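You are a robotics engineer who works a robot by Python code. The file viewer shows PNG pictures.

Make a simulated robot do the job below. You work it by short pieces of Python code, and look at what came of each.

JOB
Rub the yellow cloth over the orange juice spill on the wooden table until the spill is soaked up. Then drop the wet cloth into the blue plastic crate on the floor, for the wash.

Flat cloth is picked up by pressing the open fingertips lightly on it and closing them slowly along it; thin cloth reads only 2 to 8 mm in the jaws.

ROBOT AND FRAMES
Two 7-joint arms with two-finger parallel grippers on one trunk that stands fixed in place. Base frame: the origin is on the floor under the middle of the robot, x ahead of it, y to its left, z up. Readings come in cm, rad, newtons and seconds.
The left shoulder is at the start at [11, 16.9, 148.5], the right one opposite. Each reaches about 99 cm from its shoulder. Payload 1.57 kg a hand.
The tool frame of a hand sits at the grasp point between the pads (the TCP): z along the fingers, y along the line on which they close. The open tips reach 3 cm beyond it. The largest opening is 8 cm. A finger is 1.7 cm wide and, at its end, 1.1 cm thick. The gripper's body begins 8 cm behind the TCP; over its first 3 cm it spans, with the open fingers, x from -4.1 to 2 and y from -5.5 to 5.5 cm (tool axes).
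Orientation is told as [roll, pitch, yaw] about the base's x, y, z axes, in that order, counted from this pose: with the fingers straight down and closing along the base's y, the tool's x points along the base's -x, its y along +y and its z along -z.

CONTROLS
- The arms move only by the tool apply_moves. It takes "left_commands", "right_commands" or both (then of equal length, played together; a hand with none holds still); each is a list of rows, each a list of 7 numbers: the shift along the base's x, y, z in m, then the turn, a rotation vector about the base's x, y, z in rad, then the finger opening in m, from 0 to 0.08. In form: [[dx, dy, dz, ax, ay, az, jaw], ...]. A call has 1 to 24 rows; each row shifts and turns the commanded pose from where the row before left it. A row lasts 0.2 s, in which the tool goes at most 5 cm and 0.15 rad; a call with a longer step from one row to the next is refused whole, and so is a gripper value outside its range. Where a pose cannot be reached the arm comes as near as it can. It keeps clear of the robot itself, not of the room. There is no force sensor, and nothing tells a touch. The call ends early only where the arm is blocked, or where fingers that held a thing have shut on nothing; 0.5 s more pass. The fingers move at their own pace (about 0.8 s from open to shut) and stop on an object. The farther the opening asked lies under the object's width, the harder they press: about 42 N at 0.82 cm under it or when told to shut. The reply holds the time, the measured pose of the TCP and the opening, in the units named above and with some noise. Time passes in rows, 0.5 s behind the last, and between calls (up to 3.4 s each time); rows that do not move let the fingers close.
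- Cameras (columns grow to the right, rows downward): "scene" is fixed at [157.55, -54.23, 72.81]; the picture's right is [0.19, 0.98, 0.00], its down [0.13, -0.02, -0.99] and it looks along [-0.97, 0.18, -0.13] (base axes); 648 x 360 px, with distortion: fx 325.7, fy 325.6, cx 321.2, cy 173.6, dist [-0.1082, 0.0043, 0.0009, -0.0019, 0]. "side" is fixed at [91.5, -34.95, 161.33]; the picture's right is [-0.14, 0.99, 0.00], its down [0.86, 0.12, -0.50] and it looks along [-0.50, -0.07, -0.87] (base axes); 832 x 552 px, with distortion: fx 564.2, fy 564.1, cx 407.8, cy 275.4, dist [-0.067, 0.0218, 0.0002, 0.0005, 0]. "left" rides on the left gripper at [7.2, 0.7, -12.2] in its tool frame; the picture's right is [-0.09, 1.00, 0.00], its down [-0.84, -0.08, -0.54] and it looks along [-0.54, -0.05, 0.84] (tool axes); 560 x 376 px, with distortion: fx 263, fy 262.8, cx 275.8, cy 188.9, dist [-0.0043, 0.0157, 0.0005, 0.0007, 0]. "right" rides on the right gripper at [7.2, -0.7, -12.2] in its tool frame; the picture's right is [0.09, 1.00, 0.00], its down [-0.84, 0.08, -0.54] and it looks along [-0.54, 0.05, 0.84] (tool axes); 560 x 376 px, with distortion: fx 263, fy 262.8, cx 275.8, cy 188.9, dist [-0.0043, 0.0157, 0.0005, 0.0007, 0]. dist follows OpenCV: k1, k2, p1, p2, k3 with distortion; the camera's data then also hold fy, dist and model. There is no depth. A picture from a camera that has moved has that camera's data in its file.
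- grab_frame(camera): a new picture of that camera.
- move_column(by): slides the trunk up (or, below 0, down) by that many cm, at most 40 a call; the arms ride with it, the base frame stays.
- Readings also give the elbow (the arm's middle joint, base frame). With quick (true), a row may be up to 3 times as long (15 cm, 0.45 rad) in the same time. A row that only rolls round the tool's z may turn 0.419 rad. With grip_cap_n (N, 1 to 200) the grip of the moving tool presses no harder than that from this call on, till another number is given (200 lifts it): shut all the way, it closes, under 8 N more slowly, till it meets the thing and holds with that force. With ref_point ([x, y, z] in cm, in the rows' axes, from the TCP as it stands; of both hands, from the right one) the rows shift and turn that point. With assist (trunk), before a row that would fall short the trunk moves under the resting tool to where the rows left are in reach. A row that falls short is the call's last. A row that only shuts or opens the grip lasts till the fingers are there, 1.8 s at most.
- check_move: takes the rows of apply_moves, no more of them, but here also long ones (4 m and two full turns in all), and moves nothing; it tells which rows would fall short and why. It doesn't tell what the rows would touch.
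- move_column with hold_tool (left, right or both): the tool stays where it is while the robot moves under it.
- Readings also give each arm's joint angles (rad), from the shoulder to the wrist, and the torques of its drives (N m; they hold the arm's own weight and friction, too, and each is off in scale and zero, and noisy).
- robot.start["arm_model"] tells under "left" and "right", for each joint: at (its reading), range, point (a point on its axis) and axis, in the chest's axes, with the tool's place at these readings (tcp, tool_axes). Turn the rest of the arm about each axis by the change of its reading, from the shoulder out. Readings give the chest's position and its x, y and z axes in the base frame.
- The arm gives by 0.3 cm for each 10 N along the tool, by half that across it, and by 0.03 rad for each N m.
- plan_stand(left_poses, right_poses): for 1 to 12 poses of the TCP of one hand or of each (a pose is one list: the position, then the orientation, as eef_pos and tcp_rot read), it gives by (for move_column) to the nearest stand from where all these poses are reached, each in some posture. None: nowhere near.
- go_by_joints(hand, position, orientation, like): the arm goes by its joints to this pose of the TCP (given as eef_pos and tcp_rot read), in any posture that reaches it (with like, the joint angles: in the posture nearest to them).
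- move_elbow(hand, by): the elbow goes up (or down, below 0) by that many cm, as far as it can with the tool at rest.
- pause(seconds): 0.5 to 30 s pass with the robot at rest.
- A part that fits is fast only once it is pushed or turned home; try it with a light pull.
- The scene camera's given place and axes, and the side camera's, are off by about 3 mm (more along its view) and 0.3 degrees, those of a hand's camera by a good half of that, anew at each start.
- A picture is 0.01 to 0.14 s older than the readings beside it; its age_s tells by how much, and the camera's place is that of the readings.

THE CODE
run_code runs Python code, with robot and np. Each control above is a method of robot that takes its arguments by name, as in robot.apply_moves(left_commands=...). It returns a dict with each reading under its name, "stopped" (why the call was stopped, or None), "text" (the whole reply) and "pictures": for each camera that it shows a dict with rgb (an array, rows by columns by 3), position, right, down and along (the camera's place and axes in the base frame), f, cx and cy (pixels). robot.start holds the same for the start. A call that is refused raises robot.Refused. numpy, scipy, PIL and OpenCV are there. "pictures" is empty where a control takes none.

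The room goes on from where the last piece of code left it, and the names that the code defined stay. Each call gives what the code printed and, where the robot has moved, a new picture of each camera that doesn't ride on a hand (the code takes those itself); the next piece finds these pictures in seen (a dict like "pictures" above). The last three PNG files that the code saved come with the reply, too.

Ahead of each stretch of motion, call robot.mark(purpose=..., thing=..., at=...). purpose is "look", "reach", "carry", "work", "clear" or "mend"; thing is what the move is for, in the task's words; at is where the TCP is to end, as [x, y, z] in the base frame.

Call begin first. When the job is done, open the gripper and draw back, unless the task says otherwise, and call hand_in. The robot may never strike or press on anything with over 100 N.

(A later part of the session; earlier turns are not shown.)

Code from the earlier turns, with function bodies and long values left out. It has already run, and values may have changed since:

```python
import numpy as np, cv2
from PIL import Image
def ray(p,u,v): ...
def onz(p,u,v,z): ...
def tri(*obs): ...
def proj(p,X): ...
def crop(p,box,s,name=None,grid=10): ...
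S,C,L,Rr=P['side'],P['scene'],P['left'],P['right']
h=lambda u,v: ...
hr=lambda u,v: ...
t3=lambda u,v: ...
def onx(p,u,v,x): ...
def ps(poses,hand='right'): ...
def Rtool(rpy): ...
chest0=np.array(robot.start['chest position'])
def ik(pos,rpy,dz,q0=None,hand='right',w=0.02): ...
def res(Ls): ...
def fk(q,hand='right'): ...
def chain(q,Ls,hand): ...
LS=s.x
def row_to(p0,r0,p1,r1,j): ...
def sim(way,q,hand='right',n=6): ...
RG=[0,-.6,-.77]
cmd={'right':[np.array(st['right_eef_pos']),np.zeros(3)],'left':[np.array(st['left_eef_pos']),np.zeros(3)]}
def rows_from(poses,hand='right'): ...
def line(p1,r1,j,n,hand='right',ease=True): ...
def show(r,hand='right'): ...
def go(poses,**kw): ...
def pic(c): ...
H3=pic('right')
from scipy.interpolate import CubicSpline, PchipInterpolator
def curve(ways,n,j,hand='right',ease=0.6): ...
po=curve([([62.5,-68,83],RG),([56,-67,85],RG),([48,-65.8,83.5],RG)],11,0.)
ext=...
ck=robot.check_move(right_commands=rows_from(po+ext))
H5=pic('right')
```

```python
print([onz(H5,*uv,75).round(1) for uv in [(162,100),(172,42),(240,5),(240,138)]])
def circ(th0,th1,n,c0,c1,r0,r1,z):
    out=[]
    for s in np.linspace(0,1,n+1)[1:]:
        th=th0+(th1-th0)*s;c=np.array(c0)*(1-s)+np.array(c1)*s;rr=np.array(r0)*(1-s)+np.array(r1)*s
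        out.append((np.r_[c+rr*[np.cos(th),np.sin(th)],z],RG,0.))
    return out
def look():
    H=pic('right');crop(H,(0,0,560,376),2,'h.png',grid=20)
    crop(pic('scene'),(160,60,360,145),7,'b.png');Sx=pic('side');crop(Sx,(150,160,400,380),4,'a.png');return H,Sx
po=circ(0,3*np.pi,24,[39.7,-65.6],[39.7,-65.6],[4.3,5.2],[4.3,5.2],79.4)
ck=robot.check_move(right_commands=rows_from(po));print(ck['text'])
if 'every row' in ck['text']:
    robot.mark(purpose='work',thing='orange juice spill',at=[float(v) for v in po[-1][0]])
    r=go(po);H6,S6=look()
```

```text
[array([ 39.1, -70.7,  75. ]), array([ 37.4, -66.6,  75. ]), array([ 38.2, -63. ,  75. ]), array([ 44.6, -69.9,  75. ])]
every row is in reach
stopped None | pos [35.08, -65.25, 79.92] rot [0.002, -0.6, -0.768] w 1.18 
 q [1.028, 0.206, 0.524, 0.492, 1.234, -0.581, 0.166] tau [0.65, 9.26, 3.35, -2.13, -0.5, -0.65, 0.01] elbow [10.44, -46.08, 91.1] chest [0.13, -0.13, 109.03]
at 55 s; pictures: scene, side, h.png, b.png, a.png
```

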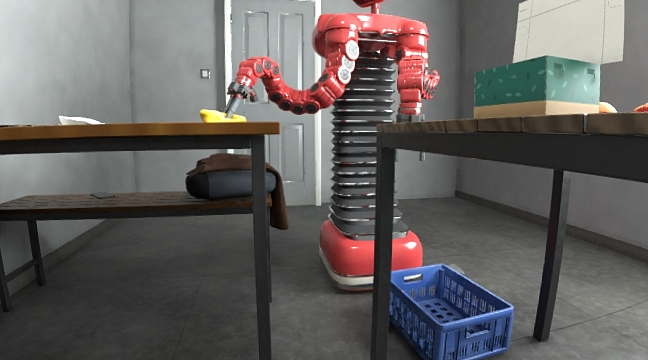

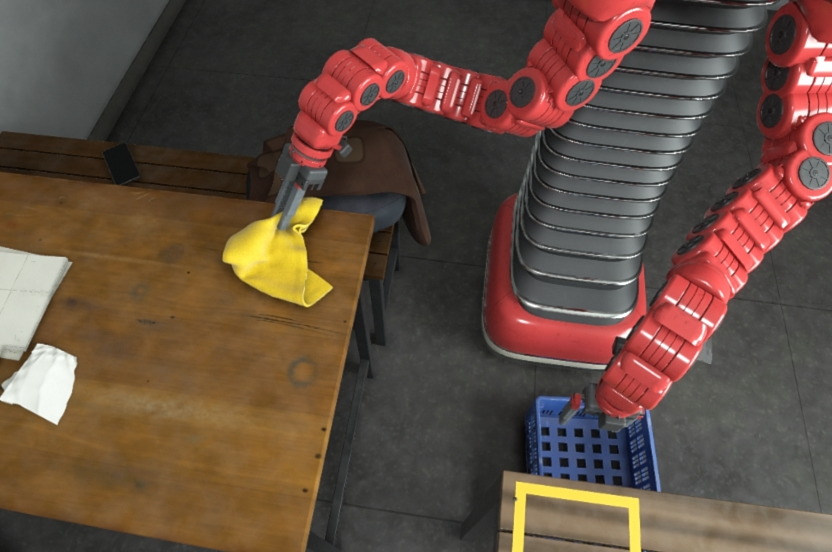

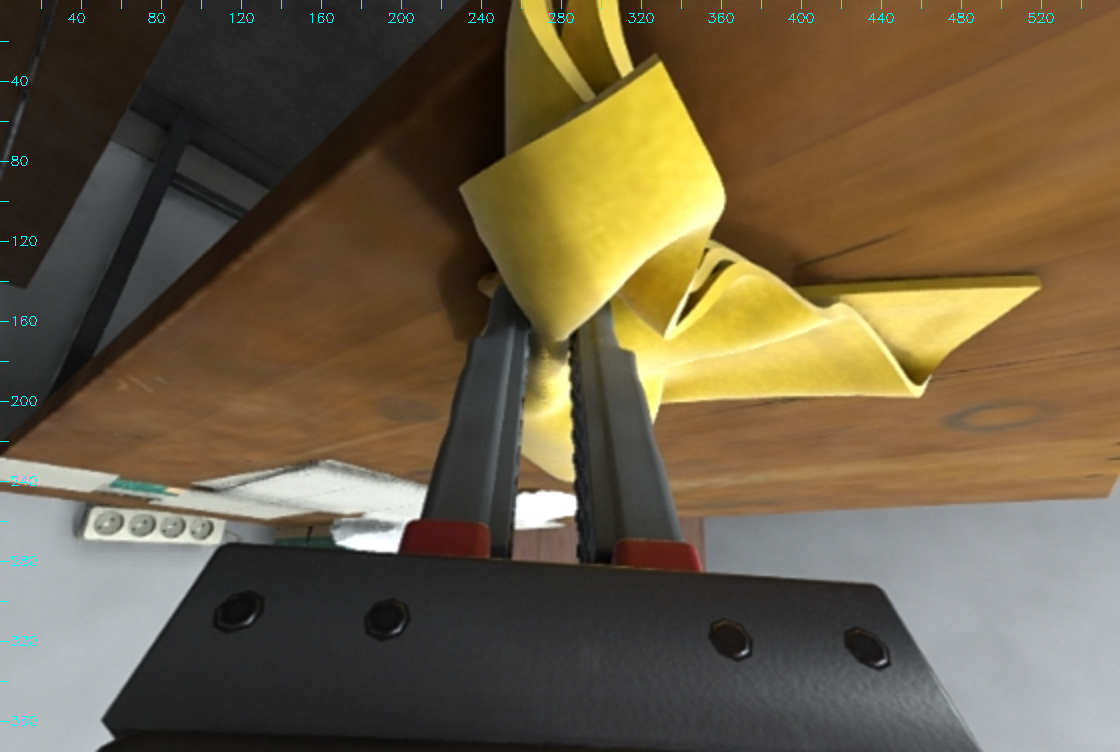

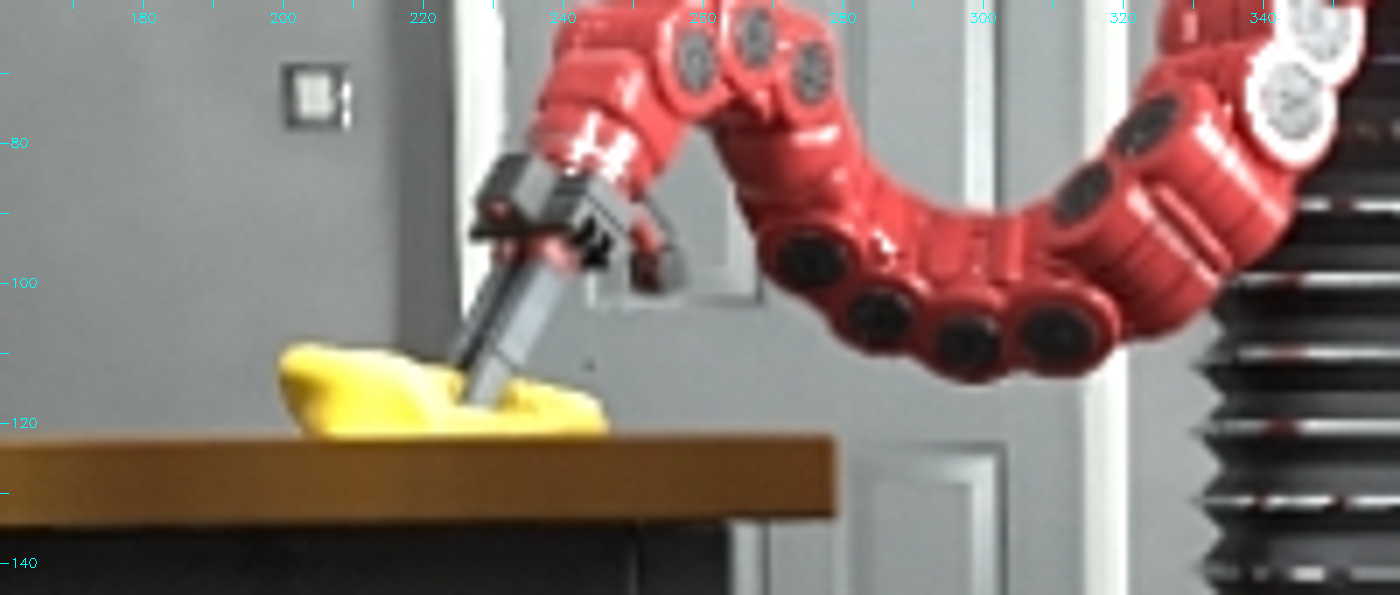

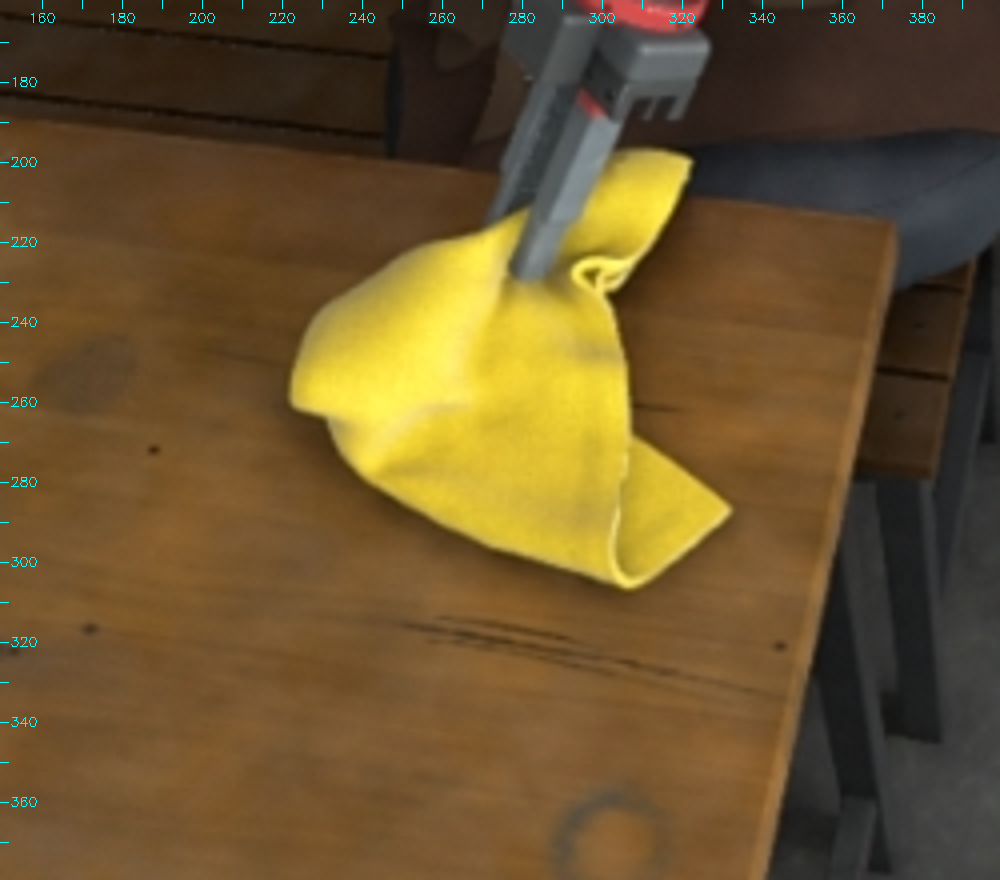

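```python
po=circ(np.pi,5.5*np.pi,19,[39.2,-65.6],[39.6,-65.8],[3.8,4.2],[2.0,2.2],79.35)
last=po[-1][0]
for p in [(41.6,-67.8),(43.8,-66.6),(45.8,-64.8),(47.2,-63),(48,-61.8)]: po.append((np.r_[p,79.35],RG,0.))
ck=robot.check_move(right_commands=rows_from(po));print(ck['text'])
if 'every row' in ck['text']:
    robot.mark(purpose='work',thing='orange juice spill',at=[float(v) for v in po[-1][0]])
    r=go(po);H7,S7=look()
```

```text
every row is in reach
stopped None | pos [47.87, -61.69, 79.78] rot [-0.001, -0.599, -0.77] w 1.18 
 q [0.686, 0.225, 0.45, 0.466, 0.888, -0.613, 0.295] tau [-0.5, 10.34, 1.75, 1.26, 0.34, 0.08, -0.06] elbow [22.31, -45.01, 90.36] chest [0.17, -0.15, 109.03]
at 60 s; pictures: scene, side, h.png, b.png, a.png
```

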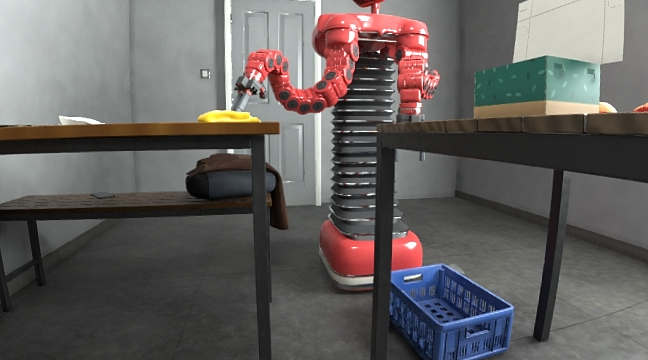

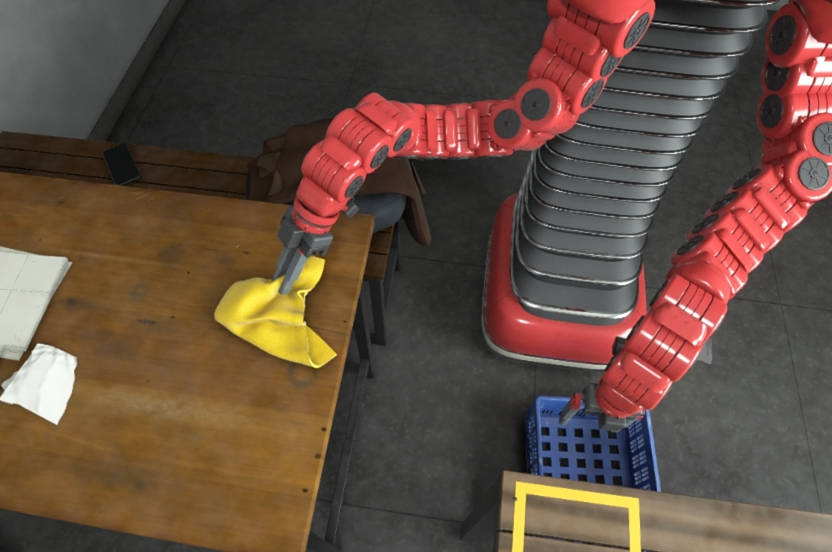

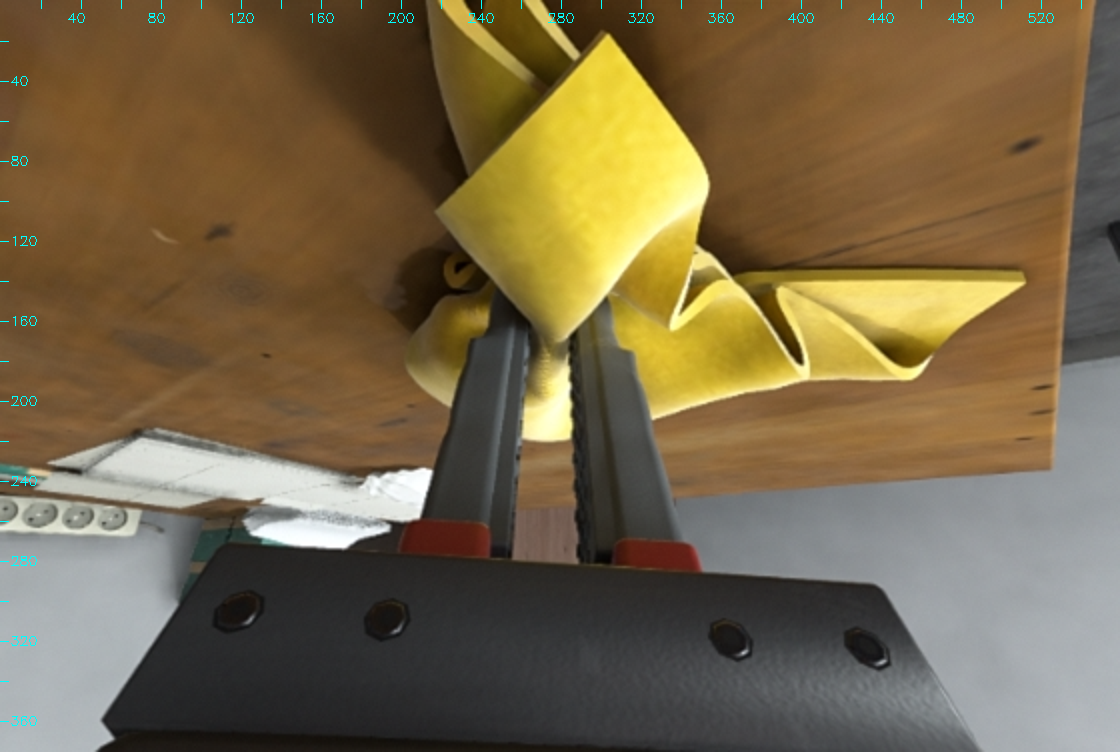

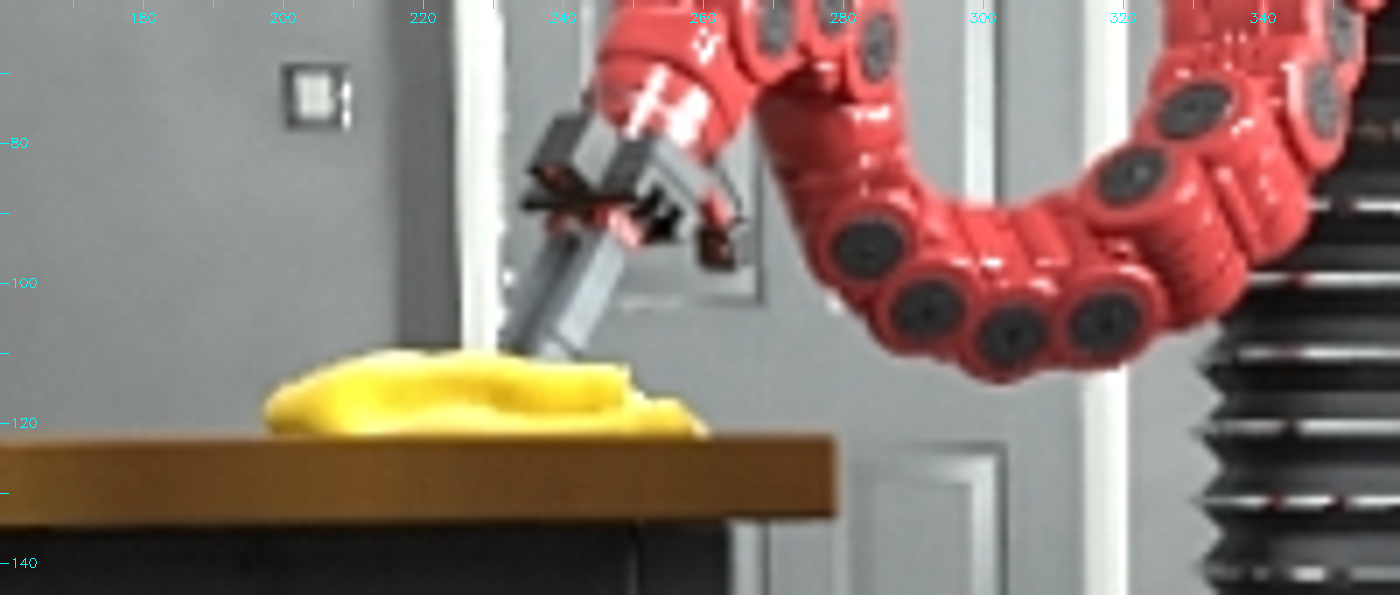

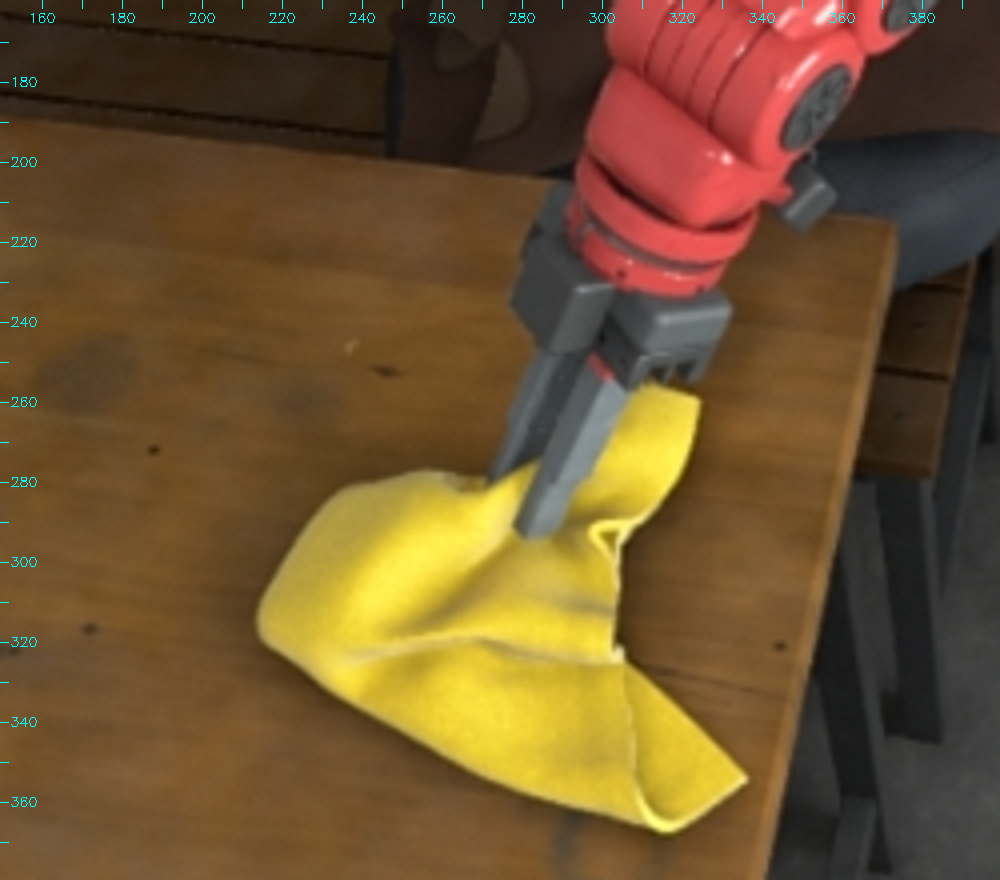

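```python
def avgpic(c,n=4):
    ps_=[pic(c) for _ in range(n)];p=dict(ps_[-1]);p['rgb']=np.mean([q['rgb'] for q in ps_],0).round().astype(np.uint8);return p
def top(p,x0=28,x1=60,y0=-82,y1=-48,s=16,gain=1.5):
    X,Y=np.meshgrid(np.arange(x0,x1,1/s),np.arange(y0,y1,1/s),indexing='ij')
    W=np.c_[X.ravel(),Y.ravel(),np.full(X.size,75.)]
    uv=proj(p,W);uv[(W-p['position'])@p['along']<2]=-10
    uv=np.clip(uv,-10,2000).reshape(*X.shape,2).astype(np.float32)
    return np.clip(cv2.remap(p['rgb'],uv[...,0],uv[...,1],cv2.INTER_CUBIC)*float(gain),0,255).astype(np.uint8)
H7=avgpic('right');S7=avgpic('side')
print(onz(H7,198,148,75))
Image.fromarray(np.vstack([np.hstack([top(Rr),top(S)]),np.hstack([top(H7),top(S7)])])).save('a.png')
im=crop(H7,(60,20,280,200),5);Image.fromarray(np.clip(im*1.8,0,255).astype(np.uint8)).save('b.png')
```

```text
[ 47.72208894 -69.97428092  75.        ]
at 60 s; pictures: a.png, b.png
```

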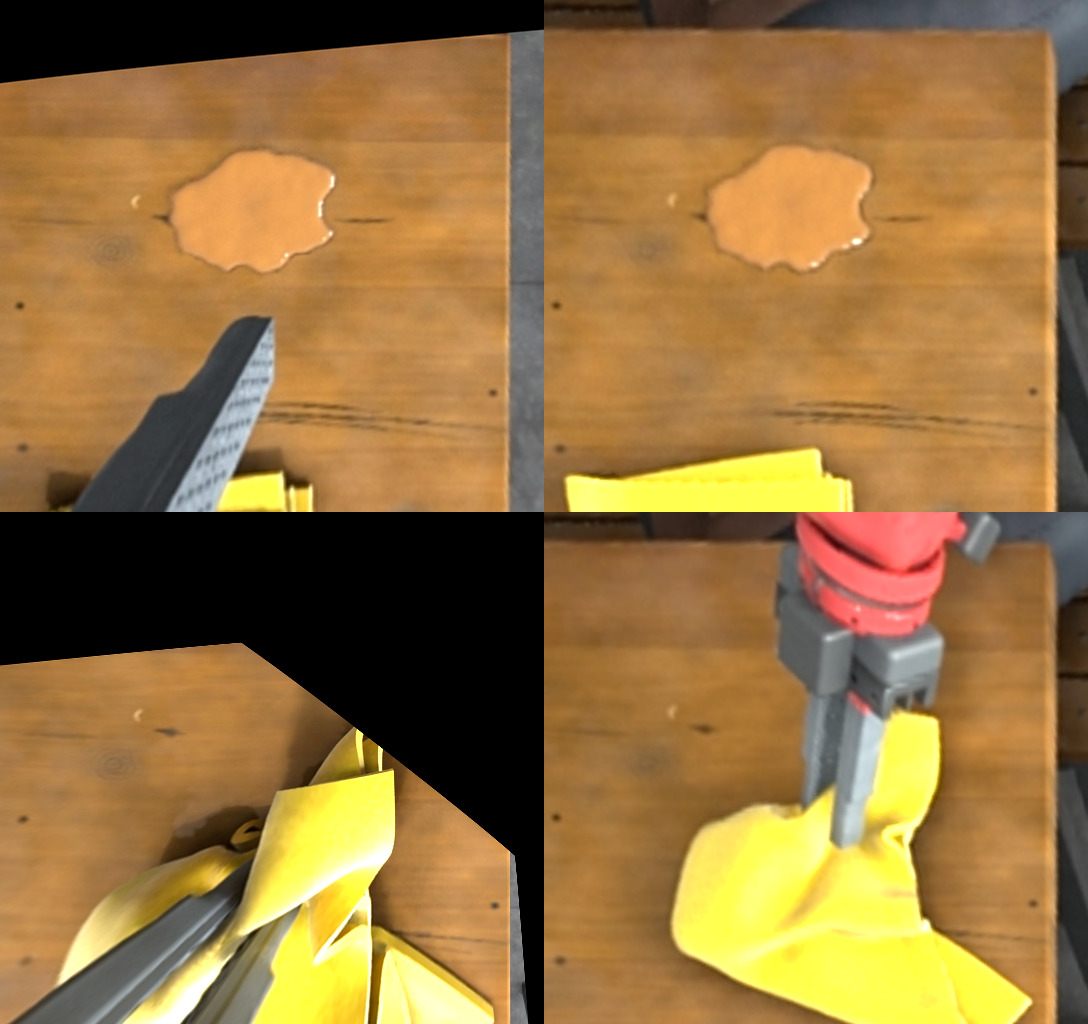

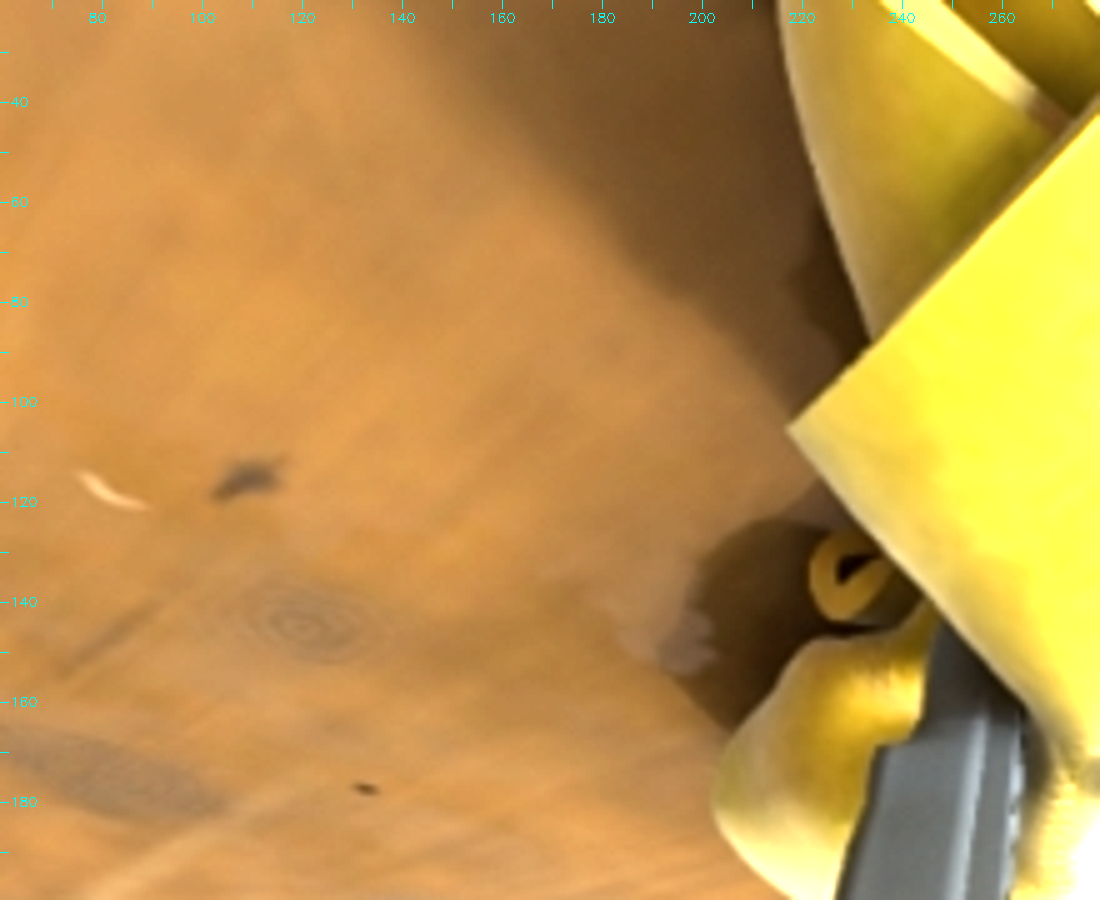

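```python
W=np.array([(48,-61.8),(48.8,-66.5),(46.5,-70.8),(41.5,-71.5),(37.8,-68),(37.8,-62.5),(41.5,-60.3),(45,-63),(44.5,-67.3),(40.5,-68.8),(36,-67.5)])
d=np.r_[0,np.cumsum(np.linalg.norm(np.diff(W,axis=0),axis=1))];print(d[-1])
f=CubicSpline(d,W)
po=[(np.r_[f(s),79.3],RG,0.) for s in np.linspace(0,d[-1],25)[1:]]
ck=robot.check_move(right_commands=rows_from(po));print(ck['text'])
if 'every row' in ck['text']:
    robot.mark(purpose='work',thing='orange juice spill',at=[float(v) for v in po[-1][0]])
    r=go(po);H8,S8=look()
```

```text
47.296013247923035
every row is in reach
stopped None | pos [36.1, -67.55, 79.68] rot [-0.001, -0.599, -0.77] w 1.19 
 q [0.948, 0.216, 0.522, 0.456, 1.166, -0.576, 0.087] tau [-0.54, 7.85, 2.69, -0.06, 0.24, -0.8, 0.03] elbow [12.34, -46.6, 91.09] chest [0.14, -0.17, 109.04]
at 66 s; pictures: scene, side, h.png, b.png, a.png
```

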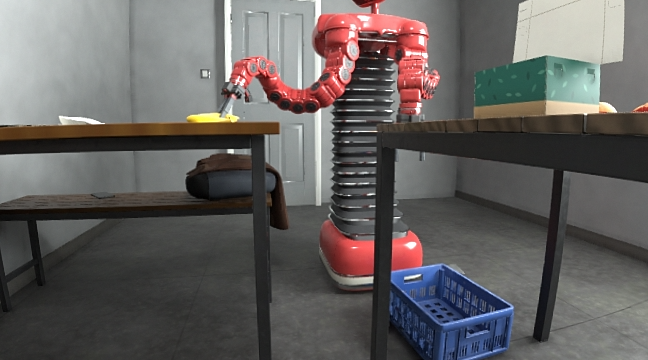

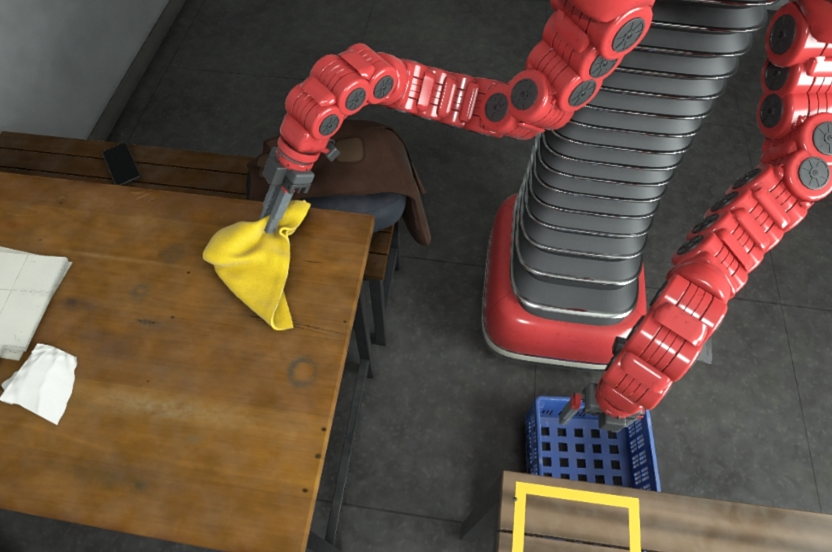

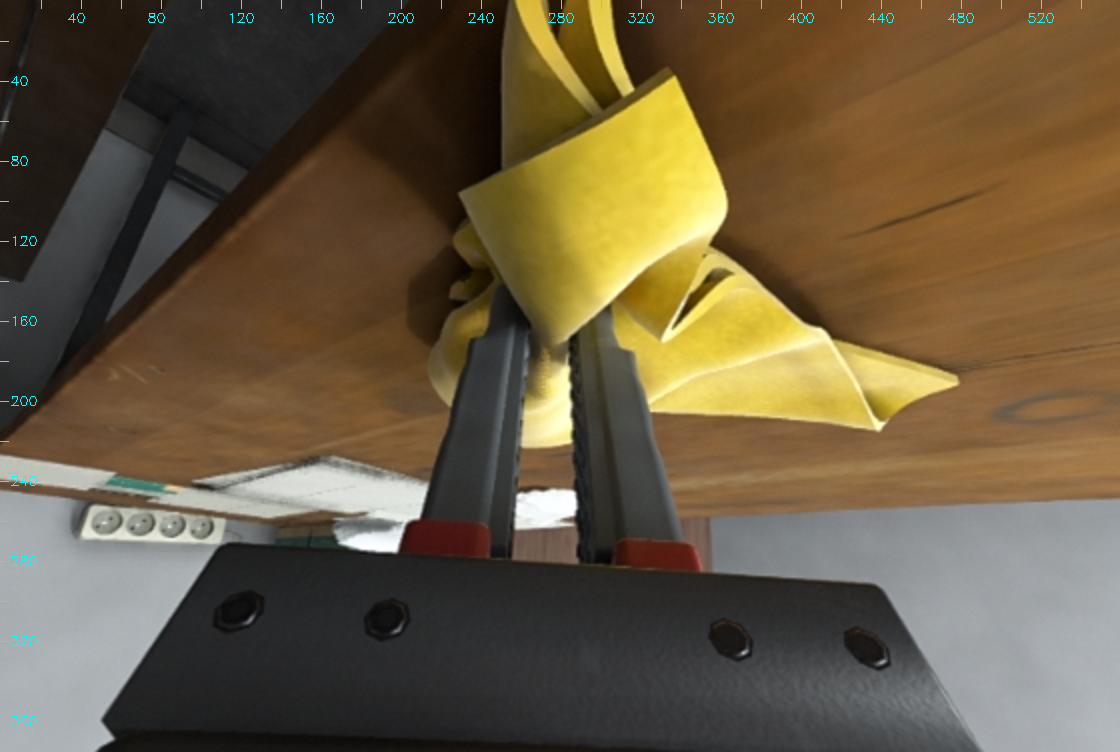

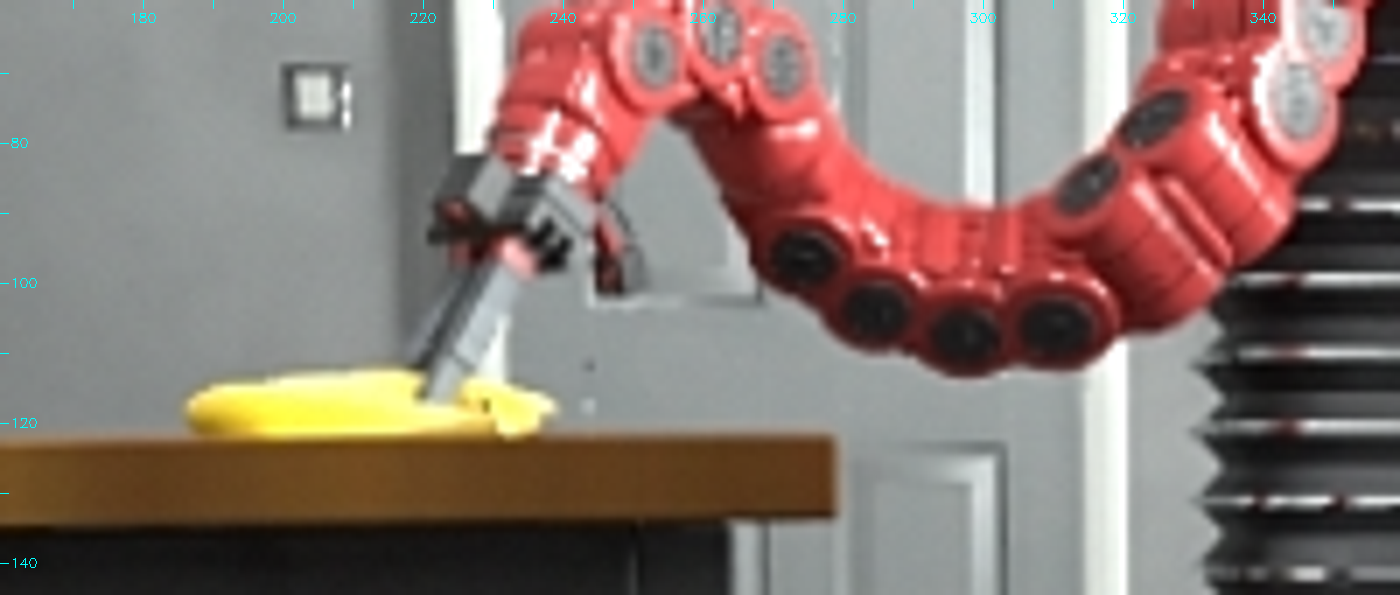

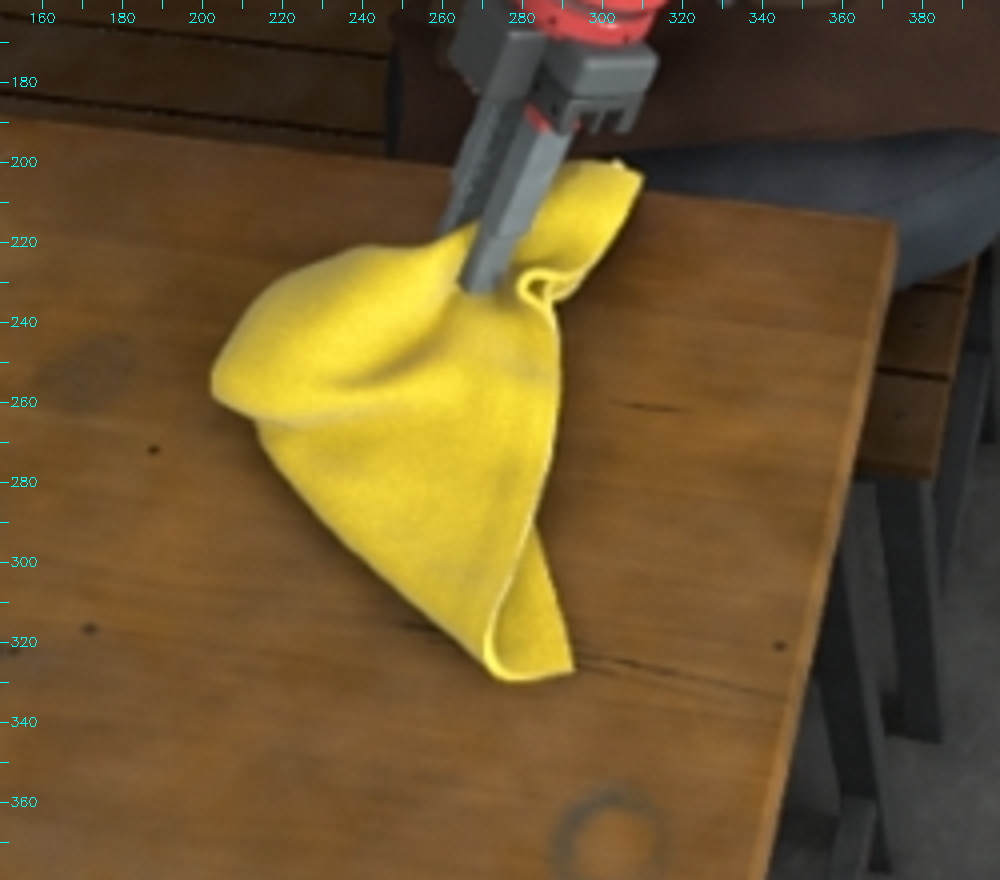

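```python
qR=np.array(r['right_joint angles']);qL=np.array(r['left_joint angles'])
cmd['left']=[np.array(r['left_eef_pos']),np.zeros(3)]
def boxd(P_,lo,hi): return np.linalg.norm(np.maximum(0,np.maximum(np.array(lo)-P_,P_-np.array(hi))),axis=1)
def armpts(q,hand):
    p,T,pts,*_=chain(q,LS,hand)
    return np.vstack([pts,p-8*T[:,2],p,p+3*T[:,2]])+chest0+[0,0,-31]
def simp(poR,poL,qR,qL,every=2):
    for i,(a,b) in enumerate(zip(poR,poL)):
        qR,e=ik(a[0],a[1],-31,qR,'right',w=.3);qL,e2=ik(b[0],b[1],-31,qL,'left',w=.3)
        A=armpts(qR,'right');B=armpts(qL,'left')
        if i%every==every-1: print(np.round(a[0]),'e',round(e,1),round(e2,1),qR.round(2),'t1',boxd(A,[30,-200,66],[90,-50,75]).min().round(),'t2',boxd(A,[73,-23,66],[150,50,75]).min().round(),'Lt2',boxd(B,[73,-23,66],[150,50,75]).min().round(),'arms',np.linalg.norm(A[:,None]-B[None],axis=2).min().round())
    return qR,qL
w1=[([40,-67,87],[0,-.7,-.77]),([47,-61,95],[0,-.9,-.7]),([53,-50,96.5],[0,-1.0,-.55]),([55,-41,94],[0,-1.0,-.4])]
w2=[([55,-30,84],[0,-.9,-.15]),([54,-14,68],[0,-.7,.15]),([54,3,55],[0,-.5,.4]),([55,7.5,45],[0,-.45,.45])]
po1=curve(w1,16,0.)
save=cmd['right'];cmd['right']=[po1[-1][0],po1[-1][1]];po2=curve(w2,24,0.);cmd['right']=save
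pl=curve([([60,14,66.7],[0,0,.3]),([53,38,66.7],[0,0,.6])],16,.08,'left')
a,b=simp(po1,pl,qR,qL);simp(po2,[pl[-1]]*24,a,b)
print(robot.check_move(right_commands=rows_from(po1[1::2]+po2[1::2]),left_commands=rows_from(pl[1::2]+[pl[-1]]*12,'left'))['text'])
print('leg',onz(C,*t3(1622,1022),0))
```

```text
[ 37. -67.  82.] e 0.0 0.0 [ 0.94  0.23  0.52  0.46  1.16 -0.58  0.12] t1 5.0 t2 57.0 Lt2 12.0 arms 34.0
[ 40. -67.  87.] e 0.0 0.0 [ 0.92  0.26  0.51  0.47  1.16 -0.6   0.18] t1 9.0 t2 56.0 Lt2 12.0 arms 34.0
[ 43. -65.  92.] e 0.0 0.0 [ 0.91  0.28  0.49  0.5   1.16 -0.6   0.29] t1 15.0 t2 54.0 Lt2 13.0 arms 34.0
[ 47. -61.  95.] e 0.0 0.0 [ 0.9   0.28  0.47  0.55  1.15 -0.6   0.43] t1 18.0 t2 49.0 Lt2 13.0 arms 34.0
[ 51. -55.  96.] e 0.0 0.0 [ 0.88  0.27  0.43  0.6   1.13 -0.61  0.55] t1 20.0 t2 43.0 Lt2 15.0 arms 34.0
[ 53. -49.  96.] e 0.0 0.0 [ 0.84  0.27  0.39  0.63  1.12 -0.63  0.63] t1 20.0 t2 38.0 Lt2 17.0 arms 34.0
[ 55. -44.  95.] e 0.5 0.0 [ 0.75  0.28  0.63  0.65  1.44 -0.52  0.81] t1 19.0 t2 33.0 Lt2 19.0 arms 34.0
[ 55. -41.  94.] e 1.7 0.0 [ 0.71  0.27  0.63  0.65  1.44 -0.51  0.8 ] t1 19.0 t2 30.0 Lt2 20.0 arms 34.0
[ 55. -39.  92.] e 2.4 0.0 [ 0.68  0.26  0.63  0.65  1.45 -0.5   0.77] t1 18.0 t2 27.0 Lt2 20.0 arms 34.0
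[ 55. -35.  89.] e 3.3 0.0 [ 0.64  0.23  0.63  0.65  1.44 -0.49  0.72] t1 18.0 t2 23.0 Lt2 20.0 arms 34.0
[ 55. -31.  85.] e 3.9 0.0 [ 0.57  0.18  0.63  0.65  1.39 -0.47  0.67] t1 19.0 t2 18.0 Lt2 20.0 arms 34.0
[ 55. -26.  80.] e 3.9 0.0 [ 0.46  0.13  0.63  0.65  1.29 -0.45  0.65] t1 21.0 t2 14.0 Lt2 20.0 arms 34.0
[ 54. -21.  75.] e 3.1 0.0 [ 0.32  0.07  0.63  0.65  1.14 -0.44  0.67] t1 21.0 t2 14.0 Lt2 20.0 arms 34.0
[ 54. -16.  70.] e 1.1 0.0 [ 0.14  0.02  0.63  0.65  1.   -0.44  0.73] t1 21.0 t2 16.0 Lt2 20.0 arms 34.0
[ 54. -10.  65.] e 0.0 0.0 [-0.16 -0.    0.62  0.61  0.89 -0.45  0.76] t1 22.0 t2 18.0 Lt2 20.0 arms 34.0
[54. -4. 61.] e 0.0 0.0 [-0.5  -0.01  0.56  0.54  0.8  -0.45  0.72] t1 25.0 t2 19.0 Lt2 20.0 arms 31.0
[54.  2. 57.] e 0.0 0.0 [-0.77  0.    0.5   0.47  0.72 -0.44  0.65] t1 28.0 t2 21.0 Lt2 20.0 arms 28.0
[54.  5. 52.] e 0.0 0.0 [-0.95  0.02  0.44  0.39  0.64 -0.41  0.58] t1 31.0 t2 23.0 Lt2 20.0 arms 27.0
[55.  6. 48.] e 0.0 0.0 [-1.08  0.05  0.4   0.32  0.58 -0.36  0.48] t1 34.0 t2 24.0 Lt2 20.0 arms 28.0
[55.  8. 45.] e 0.0 0.0 [-1.14  0.08  0.36  0.25  0.55 -0.32  0.39] t1 36.0 t2 25.0 Lt2 20.0 arms 29.0
right hand would fall short: row 7, 8, 9, 10, 11, 12, 13, 14, 15, 16, 17, 18, 19, 20 (row 7: joint 3, 4 at its end (1 is at the shoulder); short by 2.1 cm and 0.035 rad; another posture of the arm reaches the last pose; with assist the robot looks for a place from which the rows are in reach)
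leg [76.81242034 41.07350398  0.        ]
at 66 s; pictures: scene, side
```

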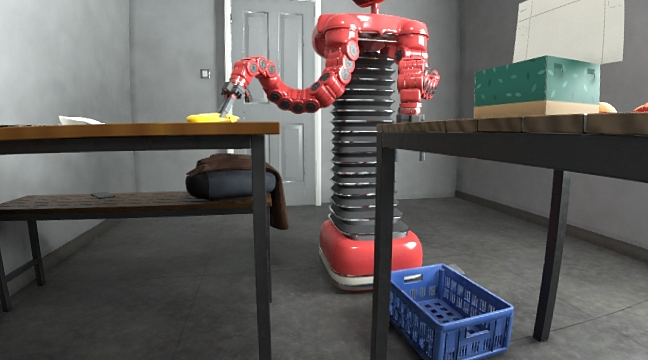

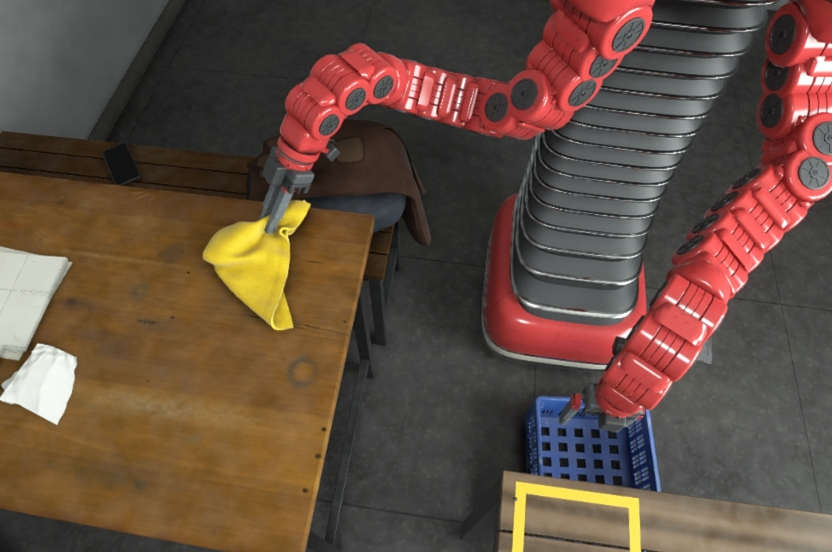

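```python
w1=[([39.5,-66.5,86],[0,-.68,-.8]),([46,-61.5,92],[0,-.8,-.88]),([54,-52,93],[0,-.85,-.95])]
w2=[([59,-42,89],[0,-.8,-.8]),([60,-33,77],[0,-.6,-.55]),([57,-20,65],[0,-.4,-.25]),([56,0,55],[0,-.25,.1]),([56,7.5,48],[0,-.2,.2])]
po1=curve(w1,14,0.)
save=cmd['right'];cmd['right']=[po1[-1][0],po1[-1][1]];po2=curve(w2,24,0.);cmd['right']=save
pl=curve([([60,14,66.7],[0,0,.3]),([53,36,66.7],[0,0,.6])],14,.08,'left')
a,b=simp(po1,pl,qR,qL);simp(po2,[pl[-1]]*24,a,b)
print(robot.check_move(right_commands=rows_from(po1[1::2]+po2[1::2]),left_commands=rows_from(pl[1::2]+[pl[-1]]*12,'left'))['text'])
for R_ in (rows_from(po1+po2),rows_from(pl,'left')):
    R_=np.array(R_);print(np.linalg.norm(R_[:,:3],axis=1).max(),np.linalg.norm(R_[:,3:6],axis=1).max())
```

```text
[ 37. -67.  82.] e 0.0 0.0 [ 0.94  0.23  0.52  0.46  1.16 -0.58  0.13] t1 5.0 t2 57.0 Lt2 12.0 arms 34.0
[ 39. -67.  86.] e 0.0 0.0 [ 0.92  0.25  0.51  0.48  1.16 -0.6   0.22] t1 8.0 t2 56.0 Lt2 12.0 arms 34.0
[ 42. -65.  89.] e 0.0 0.0 [ 0.89  0.27  0.51  0.51  1.12 -0.62  0.38] t1 12.0 t2 54.0 Lt2 13.0 arms 34.0
[ 46. -61.  92.] e 0.0 0.0 [ 0.8   0.27  0.5   0.54  1.05 -0.64  0.56] t1 15.0 t2 50.0 Lt2 14.0 arms 34.0
[ 49. -58.  93.] e 0.0 0.0 [ 0.69  0.27  0.5   0.56  0.96 -0.67  0.7 ] t1 16.0 t2 46.0 Lt2 16.0 arms 34.0
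[ 52. -54.  93.] e 0.0 0.0 [ 0.55  0.27  0.55  0.57  0.95 -0.68  0.82] t1 16.0 t2 42.0 Lt2 18.0 arms 34.0
[ 54. -52.  93.] e 0.0 0.0 [ 0.43  0.27  0.61  0.57  0.97 -0.68  0.9 ] t1 16.0 t2 39.0 Lt2 20.0 arms 34.0
[ 56. -49.  92.] e 0.0 0.0 [ 0.35  0.26  0.62  0.57  0.99 -0.68  0.95] t1 15.0 t2 35.0 Lt2 20.0 arms 34.0
[ 58. -44.  90.] e 0.0 0.0 [ 0.25  0.25  0.63  0.57  0.98 -0.68  0.99] t1 14.0 t2 30.0 Lt2 20.0 arms 34.0
[ 59. -40.  87.] e 0.0 0.0 [ 0.22  0.23  0.6   0.58  0.99 -0.68  1.01] t1 13.0 t2 24.0 Lt2 20.0 arms 34.0
[ 60. -36.  81.] e 0.0 0.0 [ 0.16  0.18  0.59  0.57  0.99 -0.65  0.96] t1 14.0 t2 18.0 Lt2 20.0 arms 34.0
[ 60. -31.  74.] e 0.0 0.0 [ 0.06  0.14  0.57  0.55  0.98 -0.62  0.9 ] t1 19.0 t2 15.0 Lt2 20.0 arms 34.0
[ 58. -25.  69.] e 0.0 0.0 [-0.04  0.1   0.55  0.54  0.96 -0.6   0.86] t1 21.0 t2 14.0 Lt2 20.0 arms 34.0
[ 57. -18.  64.] e 0.0 0.0 [-0.22  0.07  0.53  0.52  0.91 -0.59  0.83] t1 23.0 t2 16.0 Lt2 20.0 arms 34.0
[ 56. -11.  60.] e 0.0 0.0 [-0.45  0.07  0.49  0.48  0.83 -0.58  0.78] t1 26.0 t2 18.0 Lt2 20.0 arms 34.0
[56. -4. 57.] e 0.0 0.0 [-0.68  0.08  0.45  0.43  0.74 -0.56  0.71] t1 30.0 t2 19.0 Lt2 20.0 arms 29.0
[56.  1. 54.] e 0.0 0.0 [-0.86  0.1   0.4   0.36  0.64 -0.53  0.62] t1 34.0 t2 19.0 Lt2 20.0 arms 26.0
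[56.  5. 51.] e 0.0 0.0 [-0.99  0.14  0.36  0.28  0.55 -0.48  0.53] t1 38.0 t2 20.0 Lt2 20.0 arms 24.0
[56.  8. 48.] e 0.0 0.0 [-1.05  0.18  0.33  0.21  0.48 -0.44  0.44] t1 42.0 t2 20.0 Lt2 20.0 arms 23.0
every row is in reach
0.042817261752943044 0.08875908083978547
0.040118545123620945 0.055764857053511745
at 66 s; pictures: scene, side
```

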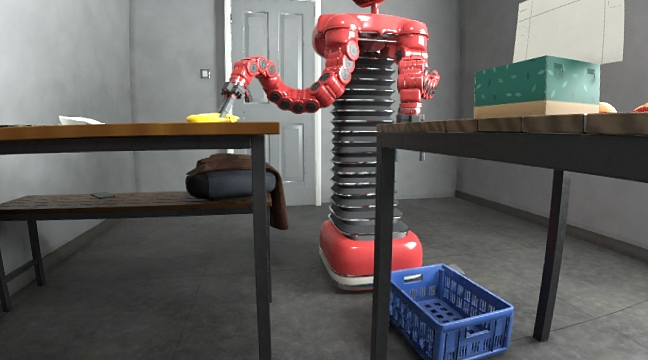

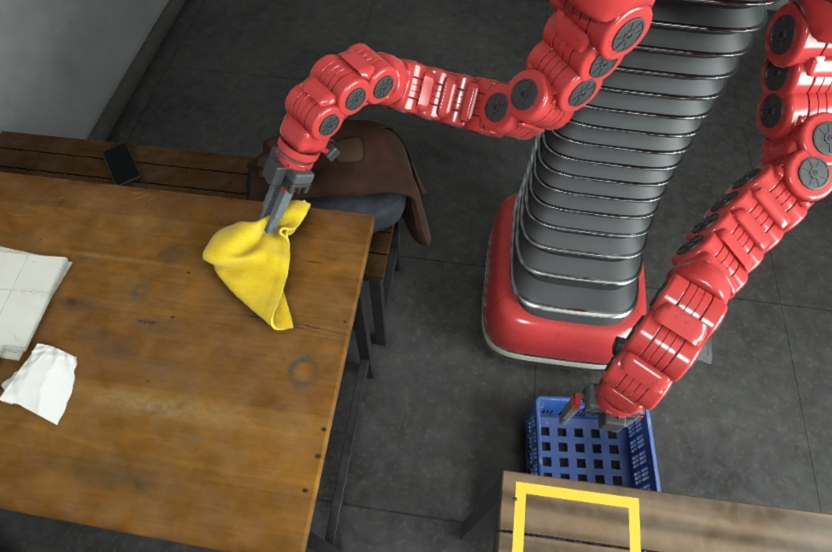

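```python
robot.mark(purpose='carry',thing='wet cloth to the blue plastic crate',at=[56,7.5,48])
r=robot.apply_moves(right_commands=rows_from(po1),left_commands=rows_from(pl,'left'))
cmd['right']=[po1[-1][0],po1[-1][1]];cmd['left']=[pl[-1][0],pl[-1][1]]
show(r);show(r,'left')
H9=avgpic('right');S9=avgpic('side')
crop(H9,(0,0,560,376),2,'h.png',grid=20)
Image.fromarray(np.vstack([np.hstack([top(Rr),top(S)]),np.hstack([top(H9),top(S9)])])).save('a.png')
_=crop(pic('scene'),(180,20,420,170),5,'b.png')
```

```text
stopped None | pos [54.0, -51.81, 93.18] rot [-0.001, -0.842, -0.95] w 1.18 
 q [0.445, 0.279, 0.588, 0.569, 0.97, -0.693, 0.895] tau [0.37, 12.2, 2.13, -0.47, -1.23, 0.46, 0.14] elbow [27.5, -40.81, 98.73] chest [0.22, 0.06, 109.01]
stopped None | pos [52.82, 36.06, 66.88] rot [0.002, -0.001, 0.6] w 8.0 
 q [0.894, 0.18, -0.576, 0.379, -1.122, -0.695, -0.234] tau [-1.0, 8.32, -4.29, 0.43, 0.02, 0.02, 0.12] elbow [39.89, 22.23, 88.55] chest [0.22, 0.06, 109.01]
at 69 s; pictures: scene, side, h.png, a.png, b.png
```

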